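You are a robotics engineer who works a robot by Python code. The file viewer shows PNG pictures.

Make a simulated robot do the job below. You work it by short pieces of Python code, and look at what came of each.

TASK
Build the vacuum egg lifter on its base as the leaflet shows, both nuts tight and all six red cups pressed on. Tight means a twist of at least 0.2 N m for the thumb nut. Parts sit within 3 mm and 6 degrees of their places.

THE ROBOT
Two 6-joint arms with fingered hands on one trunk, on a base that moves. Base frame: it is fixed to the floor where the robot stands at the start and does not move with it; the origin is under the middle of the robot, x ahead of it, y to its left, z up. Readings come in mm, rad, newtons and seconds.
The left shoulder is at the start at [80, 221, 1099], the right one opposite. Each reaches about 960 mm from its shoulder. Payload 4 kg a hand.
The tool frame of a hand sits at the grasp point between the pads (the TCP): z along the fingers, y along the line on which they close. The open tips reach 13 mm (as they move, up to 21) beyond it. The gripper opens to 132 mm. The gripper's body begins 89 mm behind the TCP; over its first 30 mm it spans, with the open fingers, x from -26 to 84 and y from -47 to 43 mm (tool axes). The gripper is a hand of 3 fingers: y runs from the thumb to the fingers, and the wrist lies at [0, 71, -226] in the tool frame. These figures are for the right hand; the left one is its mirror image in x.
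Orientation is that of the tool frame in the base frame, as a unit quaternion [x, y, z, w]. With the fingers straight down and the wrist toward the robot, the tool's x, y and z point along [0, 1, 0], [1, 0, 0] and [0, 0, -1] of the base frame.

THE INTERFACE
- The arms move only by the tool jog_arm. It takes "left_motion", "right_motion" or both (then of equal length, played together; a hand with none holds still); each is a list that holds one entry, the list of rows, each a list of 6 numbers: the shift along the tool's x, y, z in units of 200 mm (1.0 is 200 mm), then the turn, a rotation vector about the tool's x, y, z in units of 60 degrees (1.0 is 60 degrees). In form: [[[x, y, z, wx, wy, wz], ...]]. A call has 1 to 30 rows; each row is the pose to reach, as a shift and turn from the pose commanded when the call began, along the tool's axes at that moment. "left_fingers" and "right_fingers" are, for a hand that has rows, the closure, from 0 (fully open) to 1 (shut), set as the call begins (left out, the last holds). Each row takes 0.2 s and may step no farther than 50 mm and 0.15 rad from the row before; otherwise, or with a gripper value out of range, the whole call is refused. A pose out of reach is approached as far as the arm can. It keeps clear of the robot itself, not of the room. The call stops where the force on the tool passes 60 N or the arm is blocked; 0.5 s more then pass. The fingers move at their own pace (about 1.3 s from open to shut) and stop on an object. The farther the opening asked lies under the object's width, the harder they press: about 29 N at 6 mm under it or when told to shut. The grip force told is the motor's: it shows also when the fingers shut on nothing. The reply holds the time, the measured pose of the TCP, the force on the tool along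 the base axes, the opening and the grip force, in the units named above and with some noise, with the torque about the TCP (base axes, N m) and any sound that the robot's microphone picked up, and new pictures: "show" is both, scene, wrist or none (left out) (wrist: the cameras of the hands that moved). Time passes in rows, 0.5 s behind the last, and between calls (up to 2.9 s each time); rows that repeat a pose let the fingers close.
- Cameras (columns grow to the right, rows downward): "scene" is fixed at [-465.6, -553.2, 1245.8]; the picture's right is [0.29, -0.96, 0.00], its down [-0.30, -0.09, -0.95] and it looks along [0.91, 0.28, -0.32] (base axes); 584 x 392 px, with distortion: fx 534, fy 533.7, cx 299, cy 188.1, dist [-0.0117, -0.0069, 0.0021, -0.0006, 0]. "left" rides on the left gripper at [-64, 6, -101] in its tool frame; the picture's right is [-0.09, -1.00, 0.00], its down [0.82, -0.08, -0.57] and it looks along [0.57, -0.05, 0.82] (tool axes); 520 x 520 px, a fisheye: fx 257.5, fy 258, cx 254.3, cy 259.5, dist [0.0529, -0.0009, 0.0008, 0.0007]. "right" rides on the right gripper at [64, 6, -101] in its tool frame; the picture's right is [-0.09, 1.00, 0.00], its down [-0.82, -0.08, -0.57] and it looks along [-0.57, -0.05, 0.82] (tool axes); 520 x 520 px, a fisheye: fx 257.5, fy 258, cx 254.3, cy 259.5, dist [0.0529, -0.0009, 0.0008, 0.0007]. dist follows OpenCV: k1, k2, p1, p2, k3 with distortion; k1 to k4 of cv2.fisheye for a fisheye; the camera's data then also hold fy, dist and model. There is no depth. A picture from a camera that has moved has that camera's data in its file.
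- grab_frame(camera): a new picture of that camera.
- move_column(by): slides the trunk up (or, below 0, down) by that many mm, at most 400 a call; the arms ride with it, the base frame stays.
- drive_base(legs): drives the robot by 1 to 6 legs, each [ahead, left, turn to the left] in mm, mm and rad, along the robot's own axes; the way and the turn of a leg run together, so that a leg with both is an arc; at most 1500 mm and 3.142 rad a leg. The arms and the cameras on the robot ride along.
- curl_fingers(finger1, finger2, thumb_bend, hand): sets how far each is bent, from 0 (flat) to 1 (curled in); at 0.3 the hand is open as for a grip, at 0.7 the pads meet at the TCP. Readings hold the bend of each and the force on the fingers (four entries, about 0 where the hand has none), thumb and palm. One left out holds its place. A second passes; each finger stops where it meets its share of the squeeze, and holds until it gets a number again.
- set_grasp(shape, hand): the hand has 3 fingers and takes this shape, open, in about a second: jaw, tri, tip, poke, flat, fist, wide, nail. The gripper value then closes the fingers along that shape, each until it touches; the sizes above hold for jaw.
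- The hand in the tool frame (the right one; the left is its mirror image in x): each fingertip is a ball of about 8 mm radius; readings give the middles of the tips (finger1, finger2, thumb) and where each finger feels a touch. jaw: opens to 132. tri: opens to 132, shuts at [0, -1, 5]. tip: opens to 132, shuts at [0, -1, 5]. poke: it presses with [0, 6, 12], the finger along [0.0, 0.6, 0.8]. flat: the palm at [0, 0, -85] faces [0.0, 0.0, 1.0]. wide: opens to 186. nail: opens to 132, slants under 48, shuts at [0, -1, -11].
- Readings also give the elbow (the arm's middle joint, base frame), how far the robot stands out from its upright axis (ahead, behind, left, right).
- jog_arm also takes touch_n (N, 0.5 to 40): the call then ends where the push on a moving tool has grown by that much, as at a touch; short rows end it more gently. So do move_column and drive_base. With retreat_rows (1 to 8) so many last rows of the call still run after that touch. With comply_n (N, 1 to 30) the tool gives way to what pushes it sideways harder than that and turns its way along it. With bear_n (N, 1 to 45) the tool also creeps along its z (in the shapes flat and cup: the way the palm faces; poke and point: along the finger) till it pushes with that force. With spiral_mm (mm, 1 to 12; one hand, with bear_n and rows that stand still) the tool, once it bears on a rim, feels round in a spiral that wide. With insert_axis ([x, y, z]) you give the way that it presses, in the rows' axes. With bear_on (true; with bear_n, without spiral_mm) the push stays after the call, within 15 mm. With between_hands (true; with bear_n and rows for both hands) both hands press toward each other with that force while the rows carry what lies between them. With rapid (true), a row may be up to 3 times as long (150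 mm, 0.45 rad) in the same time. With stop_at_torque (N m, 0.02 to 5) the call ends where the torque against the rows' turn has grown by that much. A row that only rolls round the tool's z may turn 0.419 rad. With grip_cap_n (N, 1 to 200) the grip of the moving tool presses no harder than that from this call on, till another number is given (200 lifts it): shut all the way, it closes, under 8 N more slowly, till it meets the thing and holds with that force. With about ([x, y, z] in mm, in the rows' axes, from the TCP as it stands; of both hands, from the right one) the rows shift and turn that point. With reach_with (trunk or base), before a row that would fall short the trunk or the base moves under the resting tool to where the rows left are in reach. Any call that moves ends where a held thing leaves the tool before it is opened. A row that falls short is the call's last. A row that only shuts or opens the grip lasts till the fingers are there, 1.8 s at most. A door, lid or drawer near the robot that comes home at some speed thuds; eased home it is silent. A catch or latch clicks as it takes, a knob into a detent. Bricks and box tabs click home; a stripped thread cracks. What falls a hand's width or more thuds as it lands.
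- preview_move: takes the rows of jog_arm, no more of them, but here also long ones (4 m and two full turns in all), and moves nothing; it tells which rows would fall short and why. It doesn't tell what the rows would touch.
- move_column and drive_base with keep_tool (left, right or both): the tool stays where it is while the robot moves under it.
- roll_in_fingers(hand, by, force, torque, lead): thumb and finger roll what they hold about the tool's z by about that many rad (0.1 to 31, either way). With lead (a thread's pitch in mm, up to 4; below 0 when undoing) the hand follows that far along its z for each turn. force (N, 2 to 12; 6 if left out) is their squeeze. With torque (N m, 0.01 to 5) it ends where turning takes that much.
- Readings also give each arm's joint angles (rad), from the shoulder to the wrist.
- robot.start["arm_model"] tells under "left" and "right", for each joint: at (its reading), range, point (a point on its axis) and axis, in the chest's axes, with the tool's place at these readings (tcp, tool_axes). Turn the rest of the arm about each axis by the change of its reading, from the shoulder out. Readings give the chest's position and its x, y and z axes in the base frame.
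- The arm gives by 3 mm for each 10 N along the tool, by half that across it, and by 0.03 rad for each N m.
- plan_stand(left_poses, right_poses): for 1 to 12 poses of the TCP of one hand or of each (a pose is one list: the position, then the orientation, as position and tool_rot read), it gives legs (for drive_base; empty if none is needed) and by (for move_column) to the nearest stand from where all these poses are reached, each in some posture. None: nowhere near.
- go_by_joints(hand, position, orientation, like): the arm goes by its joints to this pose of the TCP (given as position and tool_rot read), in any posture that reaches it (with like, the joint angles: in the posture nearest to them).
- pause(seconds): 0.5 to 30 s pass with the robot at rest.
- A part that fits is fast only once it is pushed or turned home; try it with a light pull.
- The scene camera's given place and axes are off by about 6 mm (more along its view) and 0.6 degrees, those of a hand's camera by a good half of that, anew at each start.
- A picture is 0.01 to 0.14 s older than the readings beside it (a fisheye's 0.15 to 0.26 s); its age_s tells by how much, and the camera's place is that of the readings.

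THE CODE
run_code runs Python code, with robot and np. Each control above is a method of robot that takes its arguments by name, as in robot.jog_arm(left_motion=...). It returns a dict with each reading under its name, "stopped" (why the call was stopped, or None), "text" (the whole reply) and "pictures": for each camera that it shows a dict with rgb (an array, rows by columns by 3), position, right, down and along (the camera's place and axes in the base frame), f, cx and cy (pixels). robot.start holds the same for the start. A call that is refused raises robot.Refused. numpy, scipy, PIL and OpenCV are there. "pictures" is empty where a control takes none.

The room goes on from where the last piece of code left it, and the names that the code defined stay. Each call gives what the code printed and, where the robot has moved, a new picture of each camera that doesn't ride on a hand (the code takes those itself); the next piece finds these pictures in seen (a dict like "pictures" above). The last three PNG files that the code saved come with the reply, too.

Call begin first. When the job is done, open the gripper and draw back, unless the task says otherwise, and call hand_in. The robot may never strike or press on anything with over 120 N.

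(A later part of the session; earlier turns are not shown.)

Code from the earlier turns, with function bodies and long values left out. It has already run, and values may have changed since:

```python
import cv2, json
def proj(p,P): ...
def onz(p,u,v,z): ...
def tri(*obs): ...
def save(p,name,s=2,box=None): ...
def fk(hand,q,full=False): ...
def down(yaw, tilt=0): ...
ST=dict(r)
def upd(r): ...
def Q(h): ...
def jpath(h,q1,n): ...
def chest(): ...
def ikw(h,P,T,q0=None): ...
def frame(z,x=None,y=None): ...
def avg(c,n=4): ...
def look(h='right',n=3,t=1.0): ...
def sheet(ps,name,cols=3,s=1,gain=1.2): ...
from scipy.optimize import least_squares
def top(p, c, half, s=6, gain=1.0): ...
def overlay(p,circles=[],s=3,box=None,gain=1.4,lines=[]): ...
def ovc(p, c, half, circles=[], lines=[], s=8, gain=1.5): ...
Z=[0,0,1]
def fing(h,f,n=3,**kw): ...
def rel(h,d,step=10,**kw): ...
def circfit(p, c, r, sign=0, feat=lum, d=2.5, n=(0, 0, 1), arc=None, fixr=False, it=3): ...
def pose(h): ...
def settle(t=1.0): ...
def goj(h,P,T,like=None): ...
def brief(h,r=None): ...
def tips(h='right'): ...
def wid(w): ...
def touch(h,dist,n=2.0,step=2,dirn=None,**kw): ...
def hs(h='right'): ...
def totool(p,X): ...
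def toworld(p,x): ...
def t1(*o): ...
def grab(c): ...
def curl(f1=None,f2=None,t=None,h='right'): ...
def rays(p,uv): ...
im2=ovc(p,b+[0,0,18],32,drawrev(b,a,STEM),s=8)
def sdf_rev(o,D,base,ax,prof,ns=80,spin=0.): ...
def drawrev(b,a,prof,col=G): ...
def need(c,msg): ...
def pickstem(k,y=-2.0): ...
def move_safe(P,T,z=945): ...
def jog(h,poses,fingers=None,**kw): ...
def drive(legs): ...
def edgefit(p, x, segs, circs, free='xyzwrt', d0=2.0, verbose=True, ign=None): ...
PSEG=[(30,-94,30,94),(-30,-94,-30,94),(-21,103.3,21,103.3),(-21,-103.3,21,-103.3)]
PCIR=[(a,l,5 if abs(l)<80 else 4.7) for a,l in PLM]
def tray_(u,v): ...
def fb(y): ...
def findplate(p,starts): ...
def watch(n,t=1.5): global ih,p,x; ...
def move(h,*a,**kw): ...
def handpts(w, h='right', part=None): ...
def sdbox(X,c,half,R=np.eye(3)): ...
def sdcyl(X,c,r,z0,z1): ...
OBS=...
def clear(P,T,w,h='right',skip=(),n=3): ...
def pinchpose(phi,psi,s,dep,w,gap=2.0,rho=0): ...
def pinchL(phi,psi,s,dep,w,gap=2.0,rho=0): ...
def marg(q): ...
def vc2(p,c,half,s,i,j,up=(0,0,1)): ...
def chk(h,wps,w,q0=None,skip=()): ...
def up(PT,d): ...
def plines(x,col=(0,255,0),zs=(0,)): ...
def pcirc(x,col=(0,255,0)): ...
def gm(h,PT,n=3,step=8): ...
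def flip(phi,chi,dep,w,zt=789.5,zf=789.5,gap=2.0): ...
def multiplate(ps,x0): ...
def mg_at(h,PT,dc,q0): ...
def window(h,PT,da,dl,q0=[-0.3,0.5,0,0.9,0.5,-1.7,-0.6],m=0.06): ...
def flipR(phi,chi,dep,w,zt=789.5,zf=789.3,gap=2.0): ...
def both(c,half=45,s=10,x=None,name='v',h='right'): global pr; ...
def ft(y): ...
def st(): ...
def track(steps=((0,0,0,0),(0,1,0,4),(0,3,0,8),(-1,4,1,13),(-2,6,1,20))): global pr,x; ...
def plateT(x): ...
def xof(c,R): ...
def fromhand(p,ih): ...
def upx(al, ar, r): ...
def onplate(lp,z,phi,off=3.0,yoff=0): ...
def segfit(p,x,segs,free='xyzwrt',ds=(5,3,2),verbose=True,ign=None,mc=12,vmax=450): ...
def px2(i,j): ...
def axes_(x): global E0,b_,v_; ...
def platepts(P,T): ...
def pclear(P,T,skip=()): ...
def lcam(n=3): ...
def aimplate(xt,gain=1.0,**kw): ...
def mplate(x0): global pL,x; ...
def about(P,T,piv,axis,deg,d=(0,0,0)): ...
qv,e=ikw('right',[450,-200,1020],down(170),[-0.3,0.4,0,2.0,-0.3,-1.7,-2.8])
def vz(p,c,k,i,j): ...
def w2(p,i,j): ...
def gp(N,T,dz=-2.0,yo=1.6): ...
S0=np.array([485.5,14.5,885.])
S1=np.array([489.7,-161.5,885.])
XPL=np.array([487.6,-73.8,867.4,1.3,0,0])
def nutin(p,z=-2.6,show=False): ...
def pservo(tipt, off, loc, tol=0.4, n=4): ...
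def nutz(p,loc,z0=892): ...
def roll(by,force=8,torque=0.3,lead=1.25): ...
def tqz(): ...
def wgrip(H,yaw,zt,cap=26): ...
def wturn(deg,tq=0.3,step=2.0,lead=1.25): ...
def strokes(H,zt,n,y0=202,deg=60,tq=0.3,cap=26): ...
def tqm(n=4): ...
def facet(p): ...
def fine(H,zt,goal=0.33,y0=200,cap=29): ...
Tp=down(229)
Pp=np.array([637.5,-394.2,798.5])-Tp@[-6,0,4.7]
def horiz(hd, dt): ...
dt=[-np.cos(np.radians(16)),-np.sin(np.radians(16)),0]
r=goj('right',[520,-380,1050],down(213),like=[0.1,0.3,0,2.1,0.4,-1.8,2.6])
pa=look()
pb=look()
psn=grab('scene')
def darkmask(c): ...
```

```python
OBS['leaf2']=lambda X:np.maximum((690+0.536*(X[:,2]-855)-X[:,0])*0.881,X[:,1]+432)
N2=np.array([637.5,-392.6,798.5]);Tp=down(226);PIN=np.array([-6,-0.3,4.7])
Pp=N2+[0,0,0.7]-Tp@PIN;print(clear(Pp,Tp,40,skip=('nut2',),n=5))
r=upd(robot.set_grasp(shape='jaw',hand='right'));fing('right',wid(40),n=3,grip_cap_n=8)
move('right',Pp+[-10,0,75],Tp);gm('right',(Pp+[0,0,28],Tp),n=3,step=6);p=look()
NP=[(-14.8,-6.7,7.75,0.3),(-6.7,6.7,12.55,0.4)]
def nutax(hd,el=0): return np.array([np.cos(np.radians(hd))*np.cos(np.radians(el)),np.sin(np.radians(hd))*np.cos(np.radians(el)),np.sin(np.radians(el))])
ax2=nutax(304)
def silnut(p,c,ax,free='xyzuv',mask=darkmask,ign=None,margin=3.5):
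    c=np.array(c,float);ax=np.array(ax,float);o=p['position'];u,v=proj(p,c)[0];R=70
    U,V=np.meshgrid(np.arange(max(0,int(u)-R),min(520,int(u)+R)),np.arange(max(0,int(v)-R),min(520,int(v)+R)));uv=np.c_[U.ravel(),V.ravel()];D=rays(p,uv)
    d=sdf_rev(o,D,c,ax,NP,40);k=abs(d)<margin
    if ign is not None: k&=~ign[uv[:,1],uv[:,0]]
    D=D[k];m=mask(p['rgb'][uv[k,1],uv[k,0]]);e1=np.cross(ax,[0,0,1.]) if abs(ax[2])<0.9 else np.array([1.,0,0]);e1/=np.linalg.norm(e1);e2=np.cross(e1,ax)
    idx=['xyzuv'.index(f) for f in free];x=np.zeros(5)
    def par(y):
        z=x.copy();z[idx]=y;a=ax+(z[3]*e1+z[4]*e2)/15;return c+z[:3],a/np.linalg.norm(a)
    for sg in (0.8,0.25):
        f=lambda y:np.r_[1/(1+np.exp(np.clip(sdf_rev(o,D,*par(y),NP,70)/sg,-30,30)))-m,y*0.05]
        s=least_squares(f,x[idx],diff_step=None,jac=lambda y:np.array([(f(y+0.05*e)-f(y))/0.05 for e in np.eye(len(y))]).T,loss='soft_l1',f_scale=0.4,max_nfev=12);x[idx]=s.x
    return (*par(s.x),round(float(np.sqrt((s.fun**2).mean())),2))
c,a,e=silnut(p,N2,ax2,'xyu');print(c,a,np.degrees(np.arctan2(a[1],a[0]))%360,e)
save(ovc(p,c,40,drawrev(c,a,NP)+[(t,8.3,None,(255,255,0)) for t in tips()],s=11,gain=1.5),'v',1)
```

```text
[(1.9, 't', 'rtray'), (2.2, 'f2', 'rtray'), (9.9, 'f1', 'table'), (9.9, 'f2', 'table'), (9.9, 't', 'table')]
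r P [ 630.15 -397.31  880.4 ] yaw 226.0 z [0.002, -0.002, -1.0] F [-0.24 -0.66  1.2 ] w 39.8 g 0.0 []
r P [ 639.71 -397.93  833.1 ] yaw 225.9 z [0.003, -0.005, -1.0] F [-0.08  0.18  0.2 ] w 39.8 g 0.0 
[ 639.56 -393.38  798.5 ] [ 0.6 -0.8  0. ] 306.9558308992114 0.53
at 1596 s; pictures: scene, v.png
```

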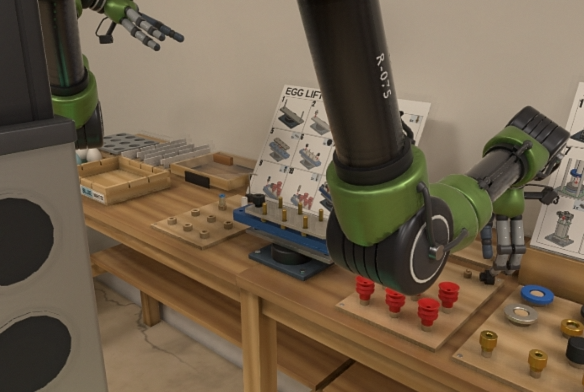

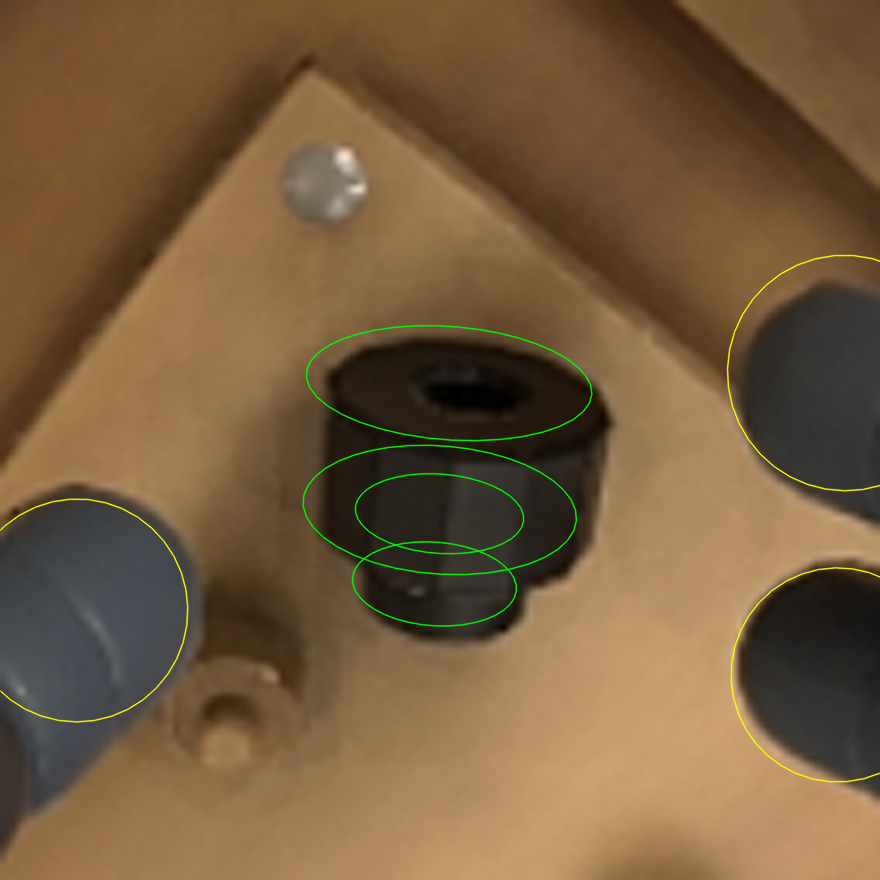

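```python
def greymask(c):
    c=c.astype(float);return np.clip((24-(c[...,0]-c[...,2]))/14+0.5,0,1)
c,a,e=silnut(p,N2,ax2,'xyu',greymask);print(c,a,np.degrees(np.arctan2(a[1],a[0]))%360,e)
im1=ovc(p,c,40,drawrev(c,a,NP)+[(t,8.3,None,(255,255,0)) for t in tips()],s=10,gain=1.5)
need(np.linalg.norm(c-N2)<2,'fit off')
Pp=c+[0,0,0.8]-Tp@PIN
gm('right',(Pp+[0,0,8],Tp),n=3,step=4);gm('right',(Pp,Tp),n=2.5,step=2);hs()
p=avg('right',3);c,a,e=silnut(p,c,a,'xyu',greymask,margin=2.5);print(c,totool(p,c),p['pose'][1].T@a,e)
sheet([im1,ovc(p,c,40,drawrev(c,a,NP)+[(t,8.3,None,(255,255,0)) for t in tips()],s=10,gain=1.5)],'v',2,1,1)
```

```text
[ 637.5 -392.9  798.5] [ 0.56 -0.83  0.  ] 304.2743509164479 0.06
r P [ 641.73 -399.19  813.1 ] yaw 225.9 z [0.003, -0.005, -1.0] F [-0.16  0.59 -0.1 ] w 39.8 g 0.0 
r P [ 641.62 -396.6   803.4 ] yaw 226.0 z [-0.006, 0.001, -1.0] F [ 0.57 -0.51 -0.1 ] w 39.8 g 0.0 
  w 39.8 g 0.0 ff [0.0, 0.0, 0.0, 0.0, 0.0, 0.1] tips [[12.5, 27.8, 6.5], [-12.1, 27.9, 4.9], [-0.4, -29.1, 4.0]] F [ 0.57 -0.51 -0.1 ] Tq [-0.03 -0.   -0.01]
[ 637.75 -391.74  798.5 ] [-6.29 -1.33  5.26] [ 0.98  0.19 -0.  ] 0.19
at 1601 s; pictures: scene, v.png
```

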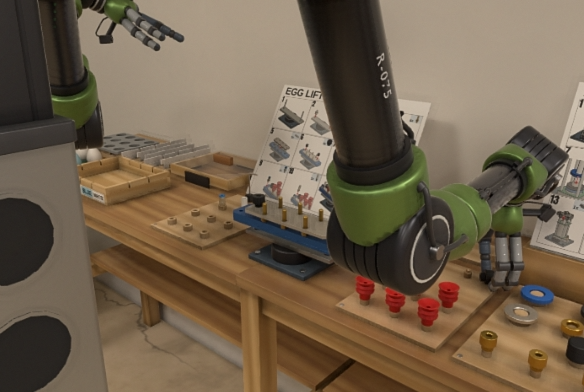

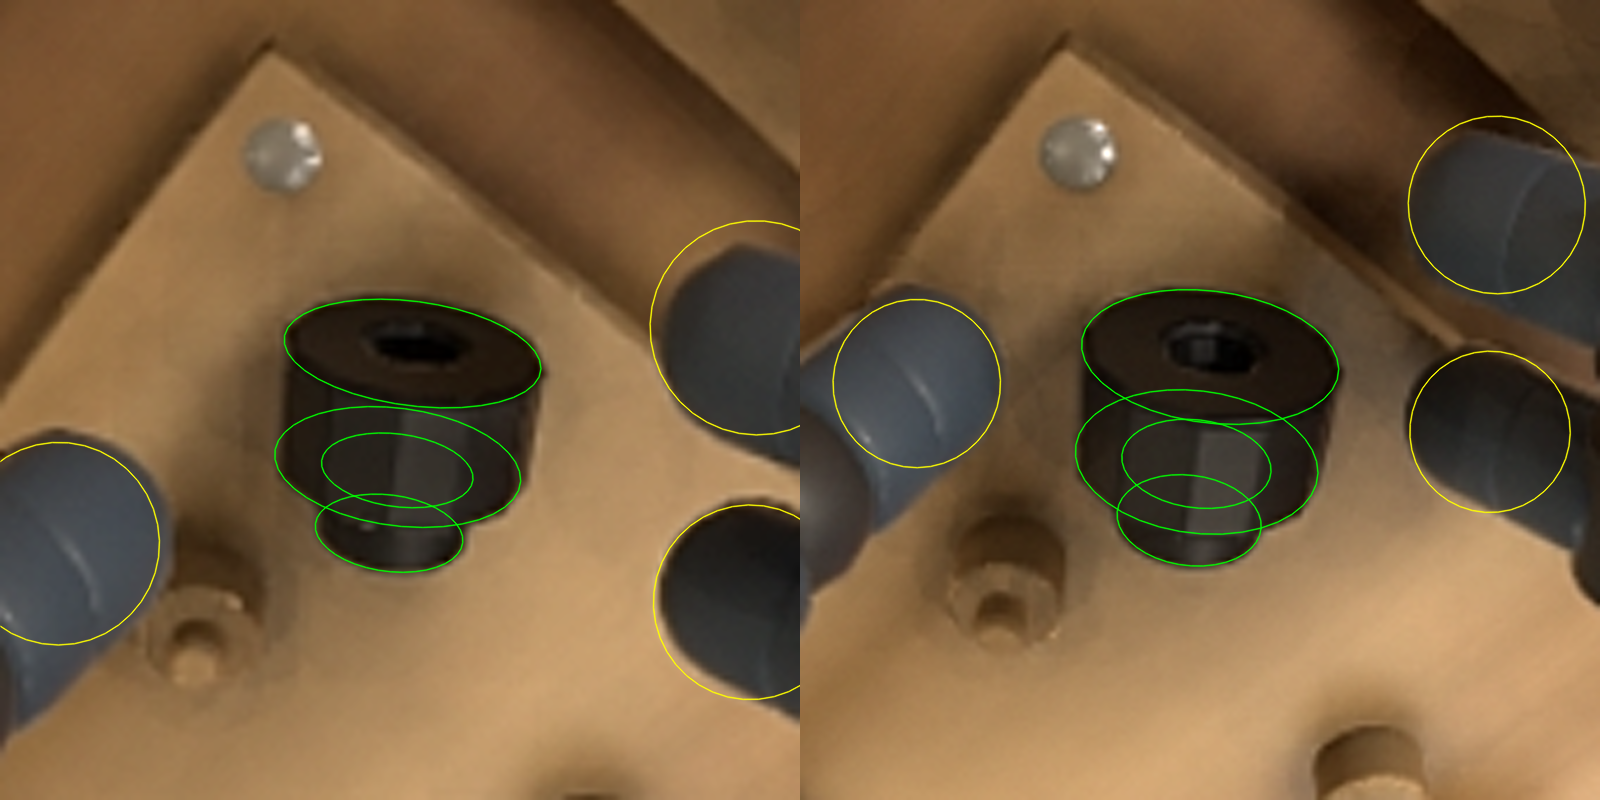

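```python
curl(None,fb(20.5),ft(23.5));hs()
curl(None,0.74,0.72);hs();print(ST['right_touch'])
rel('right',[0,0,12],step=3);p=look();hs()
def fmask(p,pad=1.0):
    # picture mask of the right hand's fingers from the readings
    P,T=p['pose'];im=np.zeros((520,520),np.uint8);tp=np.array(ST['right_fingertips'],float)
    for k,t in enumerate(tp):
        dip=t+([0,-12,-18] if k==2 else [0,20,-18]);pip=t+([0,-31,-52] if k==2 else [0,33,-54])
        for A_,B_ in ((t,dip),(dip,pip)):
            for s_ in np.linspace(0,1,10):
                X=P+T@(A_+(B_-A_)*s_);u,v=proj(p,X)[0];cv2.circle(im,(int(round(u)),int(round(v))),int(round((9+pad)*p['f']/np.linalg.norm(X-p['position']))),1,-1)
    return im>0
g=toworld(p,[-6.3,-1.3,5.3]);c,a,e=silnut(p,g,a,'xyuv',greymask,ign=fmask(p));print(totool(p,c),p['pose'][1].T@a,e)
save(ovc(p,c,35,drawrev(c,a,NP),s=12,gain=1.8),'v',1)
```

```text
w 38.6 g 0.0 ff [0.1, 0.0, 0.0, 0.0, 0.1, 0.1] tips [[12.5, 27.8, 6.5], [-12.2, 21.1, 5.0], [0.0, -24.1, 4.0]] F [-0.73 -0.56 -0.1 ] Tq [0. 0. 0.]
  w 34.2 g 3.6 ff [0.0, 3.5, 0.0, 0.0, 4.2, 0.0] tips [[12.5, 27.8, 6.5], [-11.6, 15.8, 5.6], [0.1, -21.1, 6.2]] F [ 0.8  -0.07  2.2 ] Tq [ 0.05 -0.01  0.02]
[None, [-10.1, 10.0, 4.7], [-1.4, -13.7, 7.4]]
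r P [ 641.42 -395.7   814.7 ] yaw 226.0 z [-0.006, 0.001, -1.0] F [-0.67  0.02  0.3 ] w 34.2 g 4.0 []
  w 34.2 g 3.5 ff [0.1, 3.7, 0.0, 0.0, 3.7, 0.0] tips [[12.5, 27.8, 6.5], [-11.6, 15.8, 5.6], [-0.5, -19.9, 7.2]] F [-1.04 -0.37  0.1 ] Tq [ 0.01 -0.03 -0.01]
[-5.54 -3.05  5.29] [ 0.97  0.25 -0.02] 0.1
at 1605 s; pictures: scene, v.png
```

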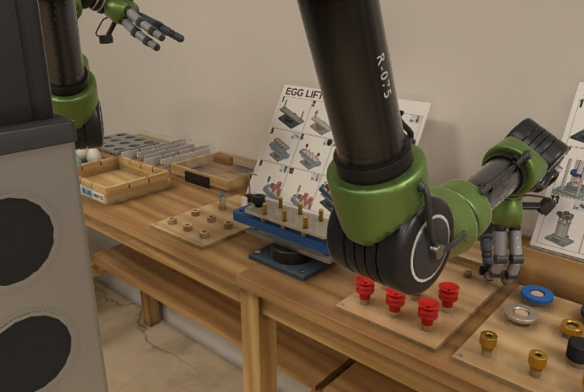

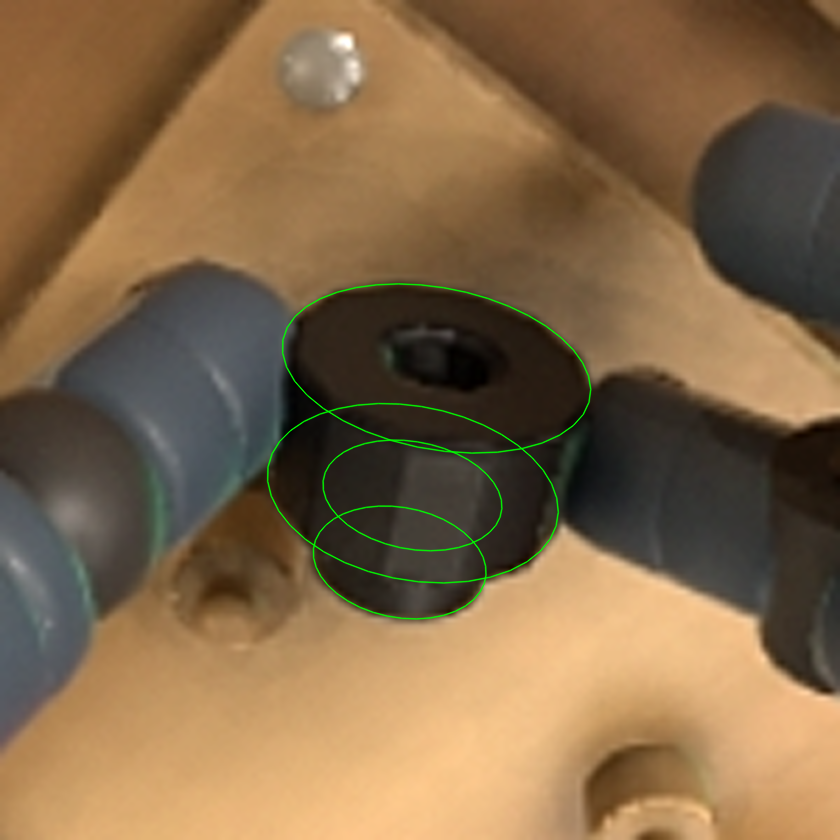

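```python
NH=(totool(p,c),p['pose'][1].T@a)
P,T=pose('right');move('right',P+[-15,0,70],T,step=12,quiet=True);move('right',[560,-300,960],T);hs()
Tq=horiz(45,-NH[1]);Pq=S1+[0,0,75]-Tq@NH[0]
qh,e=ikw('right',Pq,Tq,[-0.21,-0.31,0,1.9,1.43,-1.24,-0.31]);print(Q('right'),qh,e)
ps=jpath('right',qh,30)
for P,T in ps[2::3]: print(P,np.round(T[:,2],2),clear(P,T,30,n=1))
_,_,pts,_=fk('right',qh,True);c0,C0=chest();print([np.round(c0+C0@q).tolist() for q in pts])
```

```text
r P [ 559.73 -300.72  962.  ] yaw 226.0 z [-0.006, 0.001, -1.0] F [-0.13  0.05 -0.8 ] w 34.4 g 3.5 []
  w 34.4 g 3.5 ff [0.0, 3.5, 0.0, 0.0, 3.4, 0.0] tips [[12.5, 27.8, 6.5], [-12.2, 15.4, 4.7], [-0.5, -19.9, 7.2]] F [-0.13  0.05 -0.8 ] Tq [ 0.02  0.01 -0.03]
[-0.19  0.16  0.    2.07  0.38 -1.62  2.67] [-0.2  -0.33  0.    1.96  1.37 -1.29 -0.07] 6.721023025939429e-05
[ 559.43 -294.87  940.81] [ 0.09 -0.02 -1.  ] [(97.0, 'f2', 'cup1')]
[ 560.1  -284.27  924.84] [ 0.21  0.   -0.98] [(82.1, 'f2', 'cup1')]
[ 560.34 -268.78  912.89] [ 0.32  0.06 -0.94] [(70.5, 't', 'bar')]
[ 558.81 -249.68  905.73] [ 0.43  0.16 -0.89] [(55.5, 't', 'bar')]
[ 554.64 -228.83  903.93] [ 0.53  0.28 -0.8 ] [(45.2, 't', 'plate')]
[ 547.39 -208.32  907.61] [ 0.61  0.4  -0.69] [(35.1, 't', 'plate')]
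[ 537.05 -190.16  916.43] [ 0.66  0.51 -0.55] [(32.3, 't', 'stud1')]
[ 523.82 -176.07  929.53] [ 0.7   0.61 -0.38] [(35.9, 't', 'stud1')]
[ 508.05 -167.21  945.65] [ 0.71  0.67 -0.2 ] [(48.5, 't', 'stud1')]
[ 490.09 -164.11  963.29] [ 0.71  0.7  -0.02] [(60.6, 't', 'stem5')]
[[124.0, -424.0, 1477.0], [124.0, -425.0, 1374.0], [88.0, -432.0, 1267.0], [40.0, -442.0, 1007.0], [149.0, -420.0, 975.0], [376.0, -374.0, 988.0], [383.0, -305.0, 976.0]]
at 1608 s; pictures: scene
```

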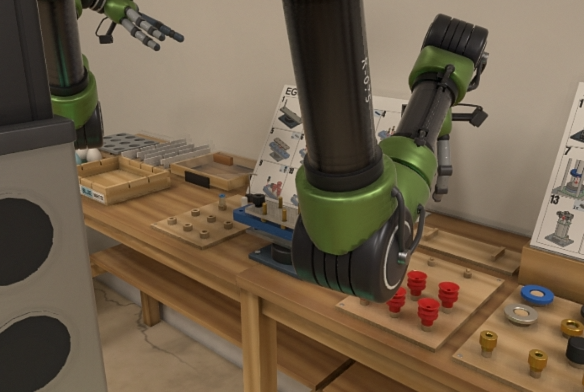

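```python
ps=[(P+[0,0,35*np.sin(np.pi*(i+1)/30)],T) for i,(P,T) in enumerate(ps)]
r=jog('right',ps);brief('right',r);need(not r['stopped'],'stop')
move('right',S1+[0,0,45]-Tq@NH[0],Tq,step=10);p=look();hs()
def nutm(p):
    global NH
    c,a,e=silnut(p,toworld(p,NH[0]),p['pose'][1]@NH[1],'xyuv',greymask,ign=fmask(p));print(' nut',c,a,totool(p,c),e);return c,a
c=toworld(p,NH[0]);a=p['pose'][1]@NH[1]
xp=edgefit(p,XPL,PSEG,PCIR,free='xyzw',d0=3)
sheet([ovc(p,S1+[0,0,22],45,drawrev(c,a,NP)+[(S1,3,Z,(255,0,0))]+pcirc(xp),plines(xp),s=10,gain=1.5),overlay(p,[],900/520,None,1.3)],'v',2,1,1)
```

```text
r P [ 490.25 -166.62  962.1 ] yaw 314.9 z [0.711, 0.703, -0.02] F [-0.05 -0.36 -1.3 ] w 34.4 g 4.0 []
r P [ 487.7 -166.6  936.1] yaw 315.0 z [0.71, 0.704, -0.02] F [-0.46  1.    0.1 ] w 34.4 g 2.9 []
  w 34.4 g 3.7 ff [0.0, 3.5, 0.0, 0.0, 3.5, 0.0] tips [[12.5, 27.8, 6.5], [-12.2, 15.4, 4.7], [-0.5, -19.9, 7.2]] F [-0.31  0.19 -0.4 ] Tq [ 0.03 -0.04 -0.01]
edge [486.42 -71.59 868.65   0.96   0.     0.  ] 180 med 0.23
at 1617 s; pictures: scene, v.png
```

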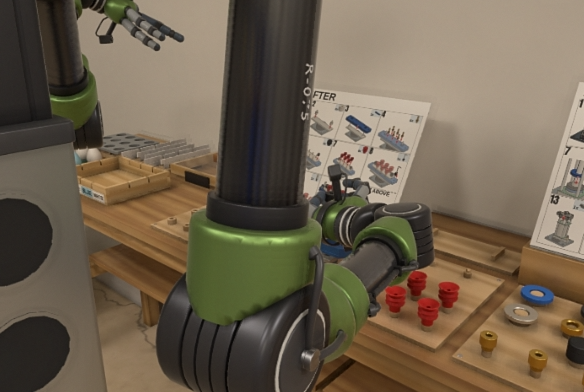

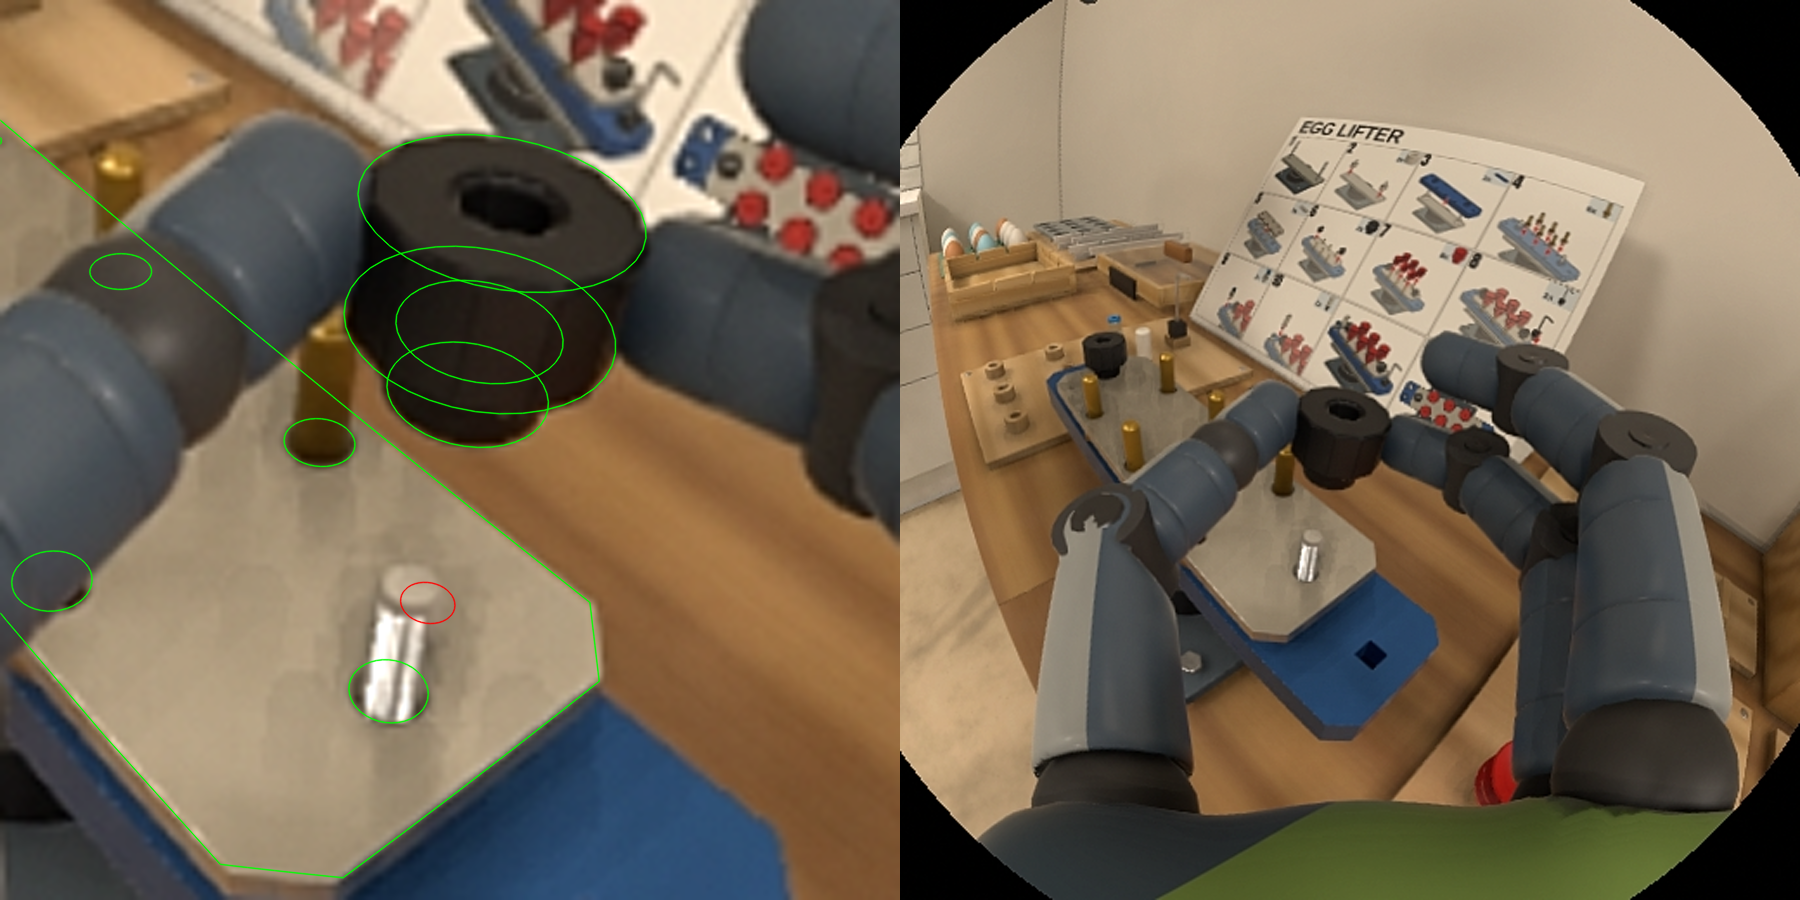

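```python
H1=xp[:3]+plateT(xp)@[0,-88,17.6];c,rr,e=circfit(p,H1+[0,0.4,0],3.0,d=1.3,fixr=True);LOC1=plateT(xp).T@(c-xp[:3]);print(c,e,LOC1)
NB=NH[0]-14.8*NH[1]
move('right',c+[0,0,7]-Tq@NB,Tq,step=6,quiet=True)
XPL0=XPL.copy();XPL=xp.copy()
p,H1=pservo(NB,[0,0,3.5],LOC1)
im1=ovc(p,H1+[0,0,8],30,drawrev(toworld(p,NH[0]),p['pose'][1]@NH[1],NP)+[(H1,3,Z,(255,0,0))],s=14,gain=1.5)
r=touch('right',13,n=2.0,step=0.6);p=look(t=0.6);hs();print(toworld(p,NB)-H1)
sheet([im1,ovc(p,H1+[0,0,4],30,drawrev(toworld(p,NH[0]),p['pose'][1]@NH[1],NP),s=14,gain=1.5)],'v',2,1,1)
```

```text
[ 489.08 -159.17  886.25] 0.06 [  1.19 -87.61  17.6 ]
  plate [486.32 -71.63 868.25   1.03] need [-0.14 -0.28 -4.28]
  plate [486.69 -71.12 868.27   1.02] need [-0.15  1.17 -0.18]
  plate [486.47 -71.27 867.9    1.05] need [ 0.17 -0.08  0.06]
r P [ 486.46 -162.98  910.7 ] yaw 315.6 z [0.703, 0.711, -0.02] F [ 0.3  -0.41  0.4 ] w 34.4 g 3.3 ["stopped in row 7 (right hand): the force on the tool changed by as much as was asked; the commanded pose now lies on the row's line, as far along as the tool got"]
  w 34.4 g 4.1 ff [0.0, 3.4, 0.0, 0.0, 3.6, 0.1] tips [[12.5, 27.8, 6.5], [-12.4, 15.8, 4.8], [-0.5, -19.9, 7.2]] F [0.81 0.16 2.7 ] Tq [0.02 0.01 0.  ]
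[-0.68 -0.37  3.05]
at 1624 s; pictures: scene, v.png
```

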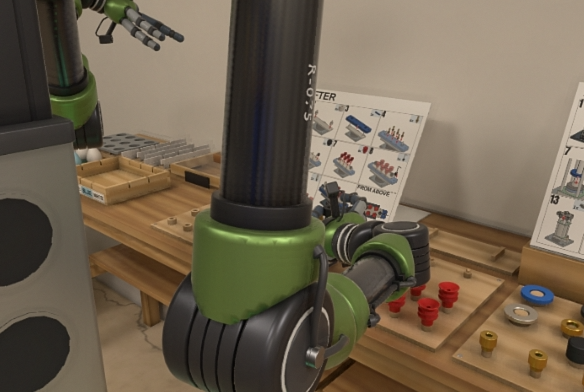

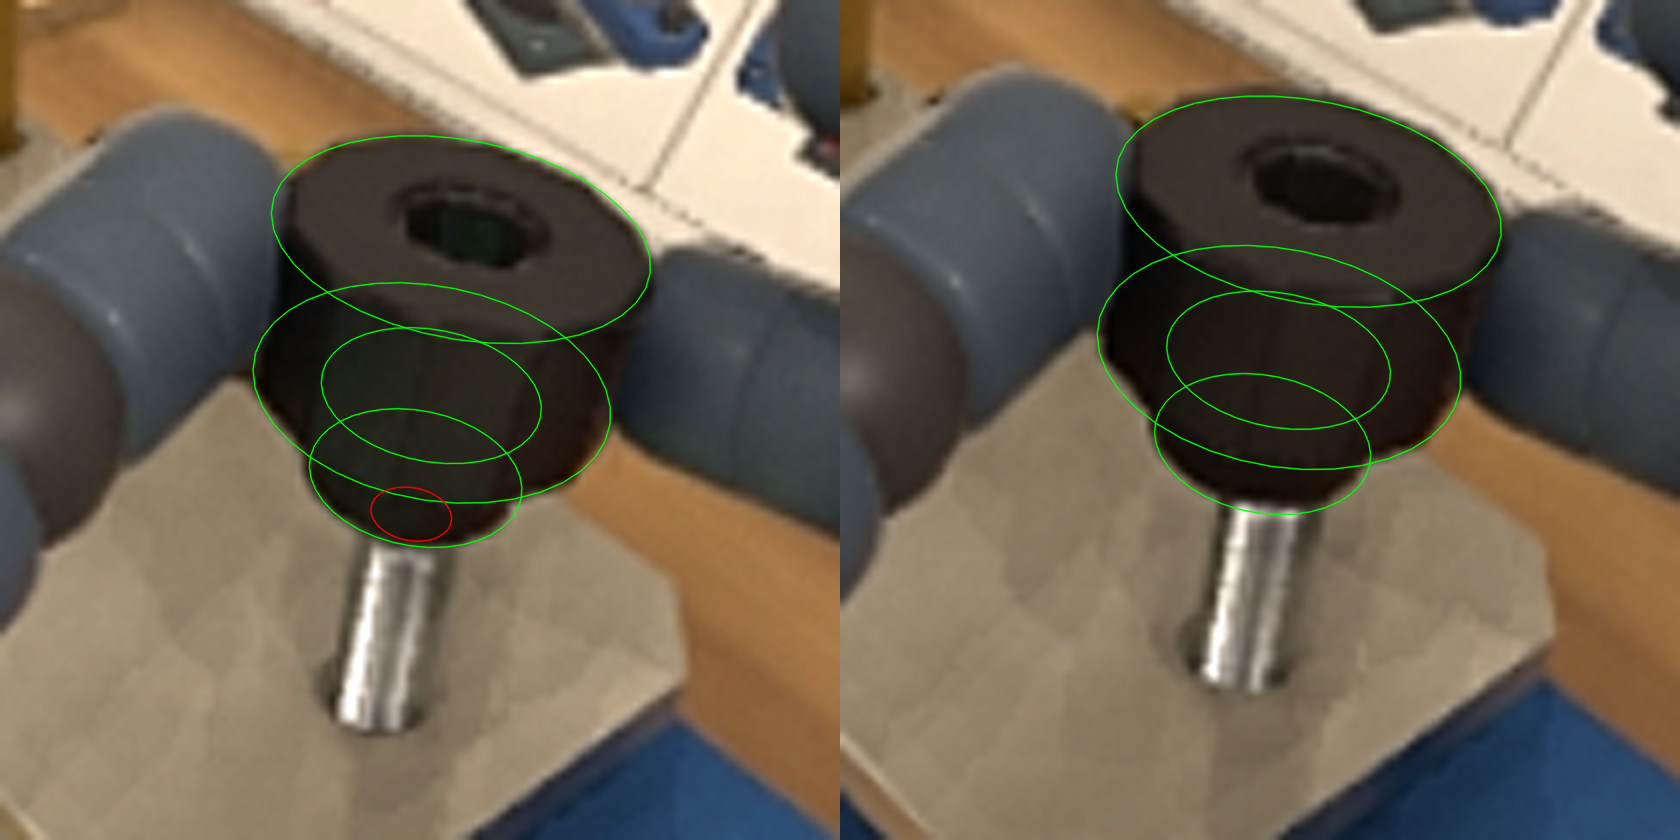

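```python
hz=nutax(45.3)
rel('right',[0,0,2.5],quiet=True);LOC1b=LOC1+plateT(xp).T@(-2.0*hz)+[0,0,1.5]
p,H1=pservo(NB,[0,0,4.0],LOC1b,tol=0.5,n=3)
im1=ovc(p,H1+[0,0,4],30,drawrev(toworld(p,NH[0]),p['pose'][1]@NH[1],NP),s=14,gain=1.5)
r=touch('right',13,n=2.0,step=0.6);p=look(t=0.6);hs();print(toworld(p,NB)-H1)
sheet([im1,ovc(p,H1+[0,0,4],30,drawrev(toworld(p,NH[0]),p['pose'][1]@NH[1],NP),s=14,gain=1.5)],'v',2,1,1)
```

```text
plate [486.39 -71.97 868.65   1.11] need [-0.43 -2.48  1.15]
  plate [486.08 -71.65 869.13   1.26] need [ 0.21 -0.59  0.22]
  plate [485.79 -72.1  868.4    1.19] need [-0.78 -0.25 -0.07]
r P [ 484.63 -164.28  900.6 ] yaw 315.8 z [0.701, 0.713, -0.02] F [ 0.01  0.45 -0.9 ] w 34.4 g 3.7 []
  w 34.4 g 3.6 ff [0.0, 3.8, 0.0, 0.1, 3.6, 0.1] tips [[12.5, 27.8, 6.5], [-11.7, 16.2, 5.0], [-0.5, -19.9, 7.2]] F [1.04 0.37 0.1 ] Tq [-0.05 -0.01  0.  ]
[ 0.23  0.81 -8.86]
at 1633 s; pictures: scene, v.png
```

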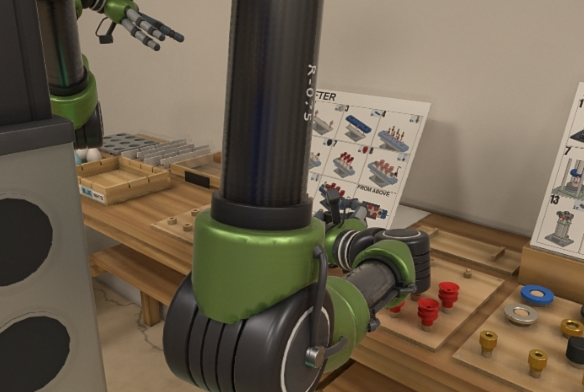

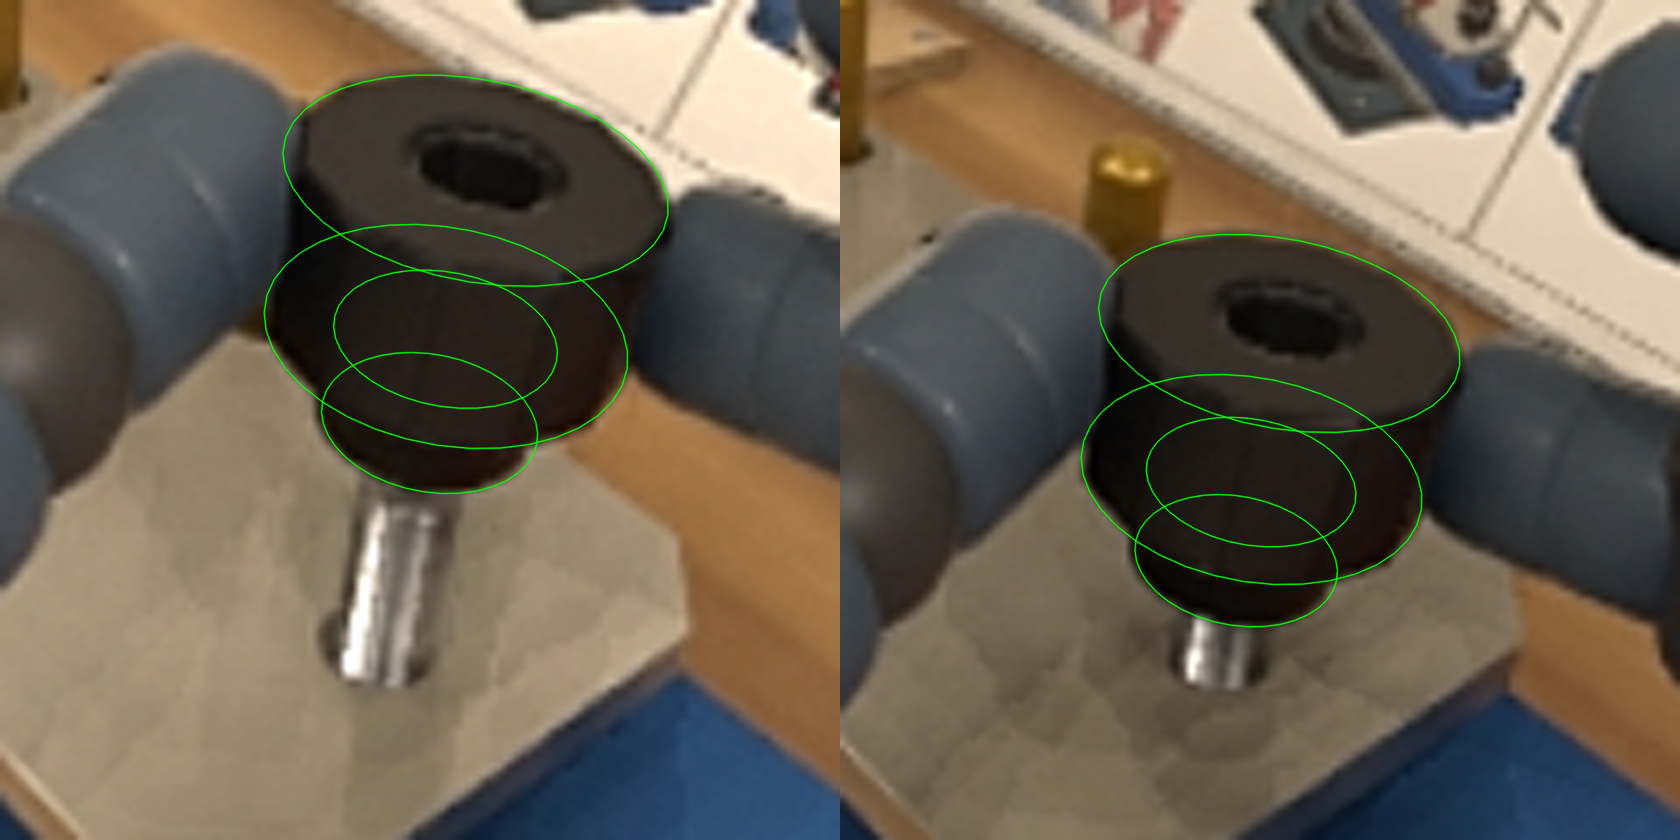

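```python
r=touch('right',5,n=2.0,step=0.6);settle(0.5)
curl(None,fb(21),ft(24.5));hs();p=look(t=0.5);im1=ovc(p,H1+[0,0,4],35,[],s=12,gain=1.5)
P,T=pose('right');gm('right',(P+[0,0,30]-hz*8,T),n=4,step=4)
p=look(t=0.3);im2=ovc(p,H1+[0,0,-3],35,[],s=12,gain=1.5);sheet([im1,im2],'v',2,1,1)
P,T=pose('right');move('right',P+[0,0,55],T,quiet=True);XPL=XPL0.copy()
qv,e=ikw('right',[480,-180,1010],down(165),[-0.5,0.2,0,2.1,-0.4,-1.7,-2.6]);print(Q('right'),qv,e)
ps=jpath('right',qv,30)
print([clear(P,T,40,n=1)[0] for P,T in ps[2::3]])
```

```text
r P [ 485.36 -165.59  895.4 ] yaw 315.8 z [0.701, 0.713, -0.02] F [ 0.05  0.13 -1.5 ] w 34.5 g 2.9 ["stopped in row 8 (right hand): the force on the tool changed by as much as was asked; the commanded pose now lies on the row's line, as far along as the tool got"]
  w 41.4 g 0.1 ff [0.1, 0.0, 0.1, 0.1, 0.1, 0.0] tips [[12.5, 27.8, 6.5], [-12.7, 20.9, 4.6], [-0.1, -26.7, 5.7]] F [ 0.27 -0.1   0.  ] Tq [-0.    0.05  0.01]
r P [ 480.63 -171.55  925.5 ] yaw 315.8 z [0.701, 0.713, -0.02] F [-0.71  0.33 -0.2 ] w 39.9 g 0.1 
Traceback (most recent call last):
  File "code203", line 4, in <module>
    p=look(t=0.3);im2=ovc(p,H1+[0,0,-3],35,[],s=12,gain=1.5);sheet([im1,im2],'v',2,1,1)
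  File "code17", line 6, in look
    settle(t); return avg(h,n)
    ~~~~~~^^^
  File "code32", line 22, in settle
    r=upd(robot.pause(seconds=t))
          ~~~~~~~~~~~^^^^^^^^^^^
Refused: 0.3 is not a number from 0.5 to 30
at 1640 s; pictures: scene
```

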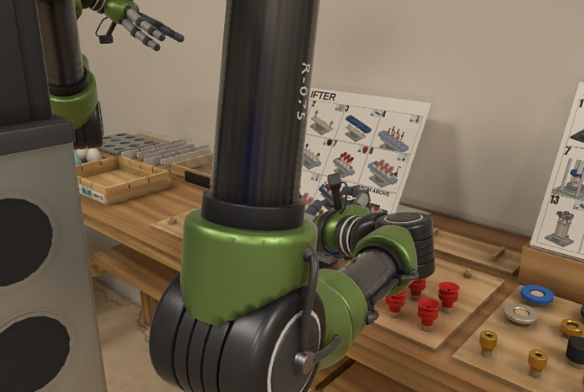

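```python
p=look(t=0.5);im2=ovc(p,H1+[0,0,-3],35,[],s=12,gain=1.5);sheet([im1,im2],'v',2,1,1)
P,T=pose('right');move('right',P+[0,0,55],T,quiet=True);XPL=XPL0.copy();OBS.pop('nut2');OBS['nutR']=lambda X:sdcyl(X,S1,13,867,895)
qv,e=ikw('right',[480,-180,1010],down(165),[-0.5,0.2,0,2.1,-0.4,-1.7,-2.6]);print(Q('right'),qv,e)
ps=jpath('right',qv,30)
print([clear(P,T,40,n=1)[0] for P,T in ps[2::3]])
```

```text
[-0.19 -0.36  0.    2.02  1.36 -1.31 -0.03] [-0.74  0.23  0.    2.14 -0.6  -1.88 -2.47] 1.0476760107809503e-06
[(70.8, 't', 'stem5'), (59.8, 't', 'stem5'), (47.3, 't', 'stem5'), (37.1, 't', 'nutR'), (28.8, 't', 'nutR'), (34.9, 't', 'nutR'), (36.0, 't', 'stem5'), (42.9, 't', 'nutR'), (64.9, 't', 'nutR'), (99.3, 'f2', 'nutR')]
at 1642 s; pictures: scene, v.png
```

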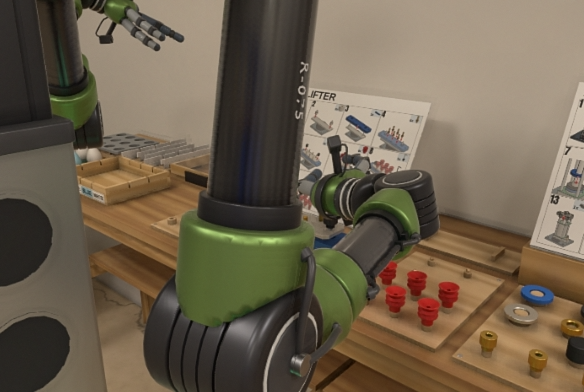

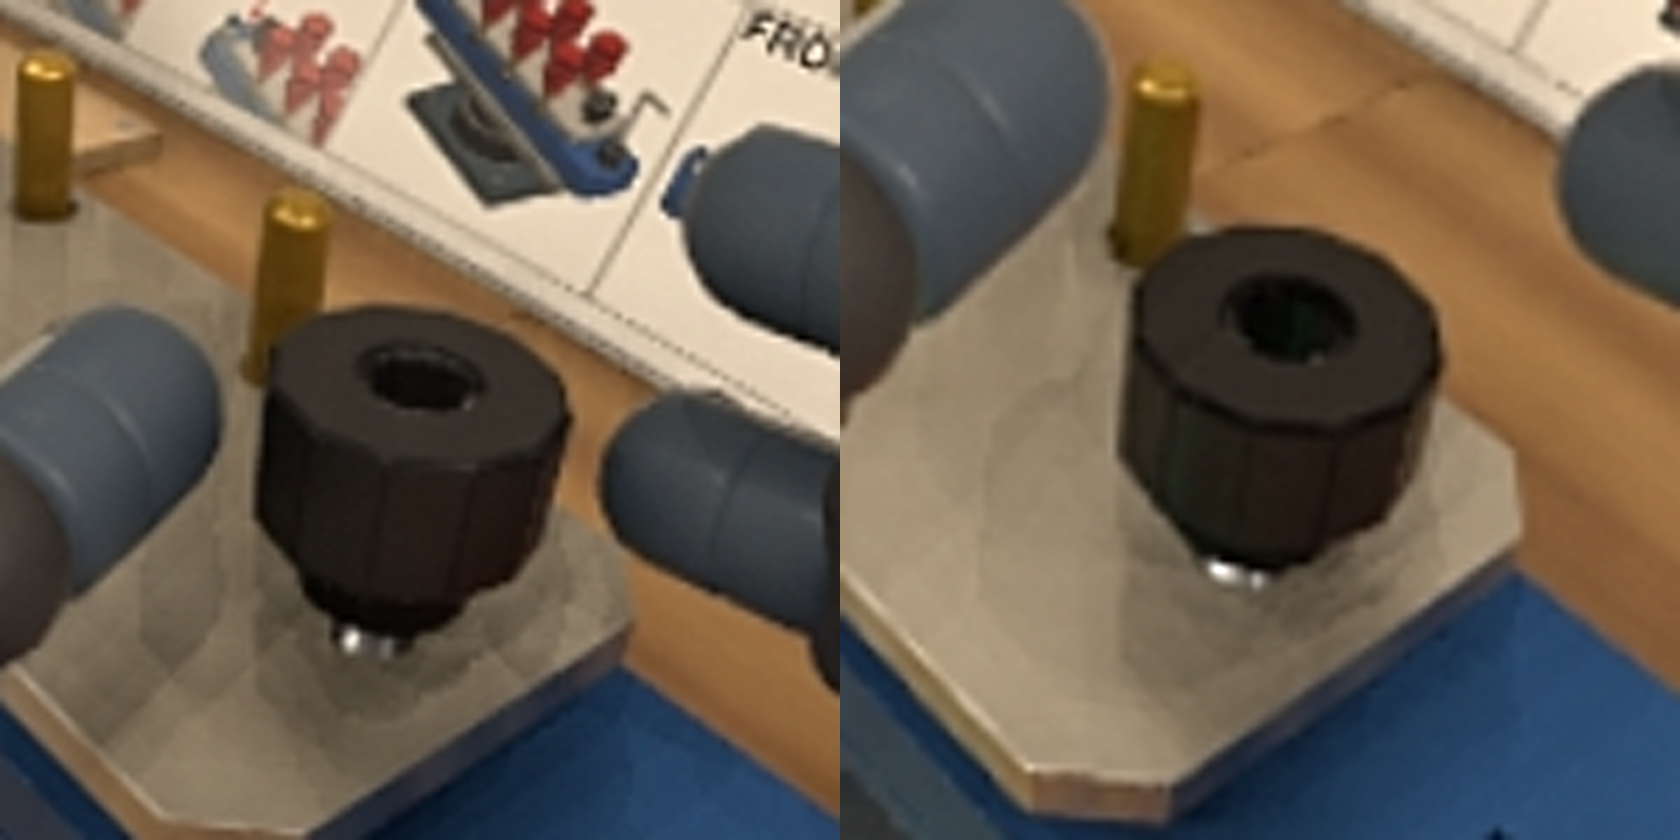

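```python
ps=[(P+[0,0,30*np.sin(np.pi*(i+1)/30)],T) for i,(P,T) in enumerate(ps)]
r=jog('right',ps);need(not r['stopped'],'stop')
r=upd(robot.set_grasp(shape='tip',hand='right'));fing('right',wid(36),n=3,grip_cap_n=8)
for zt in (892,886):
    print([(y,clear(np.array([*S1[:2],zt])-down(y)@[0,1.6,0],down(y),25,skip=('nutR','stud1'),n=1)[0]) for y in (198,160,145,130)])
move('right',[489.7,-161.5,925],down(196));print(Q('right'));LOCN=np.array([0.4,-88.2,17.6]);p=look();X,H=nutz(p,LOCN,895)
save(ovc(p,X,35,[(X,12.5,Z,(0,255,0))],s=12,gain=1.6),'v',1)
```

```text
[(198, (8.6, 'f2', 'plate')), (160, (5.3, 'f2', 'stem5')), (145, (2.0, 'f2', 'stem5')), (130, (3.9, 'f2', 'stem5'))]
[(198, (2.6, 'f2', 'plate')), (160, (2.6, 'f1', 'plate')), (145, (-2.2, 'f2', 'stem5')), (130, (-0.5, 'f2', 'stem5'))]
r P [ 488.16 -161.42  924.1 ] yaw 195.5 z [0.001, -0.003, -1.0] F [-0.42 -0.53 -0.1 ] w 37.0 g 0.1 []
[-0.7   0.09  0.    2.04 -0.27 -1.47 -2.79]
  nut top [ 489.53 -161.25  893.77] over plate 26.5 off 0.3 plate [487.15 -73.14 867.28   1.1 ]
at 1654 s; pictures: scene, v.png
```

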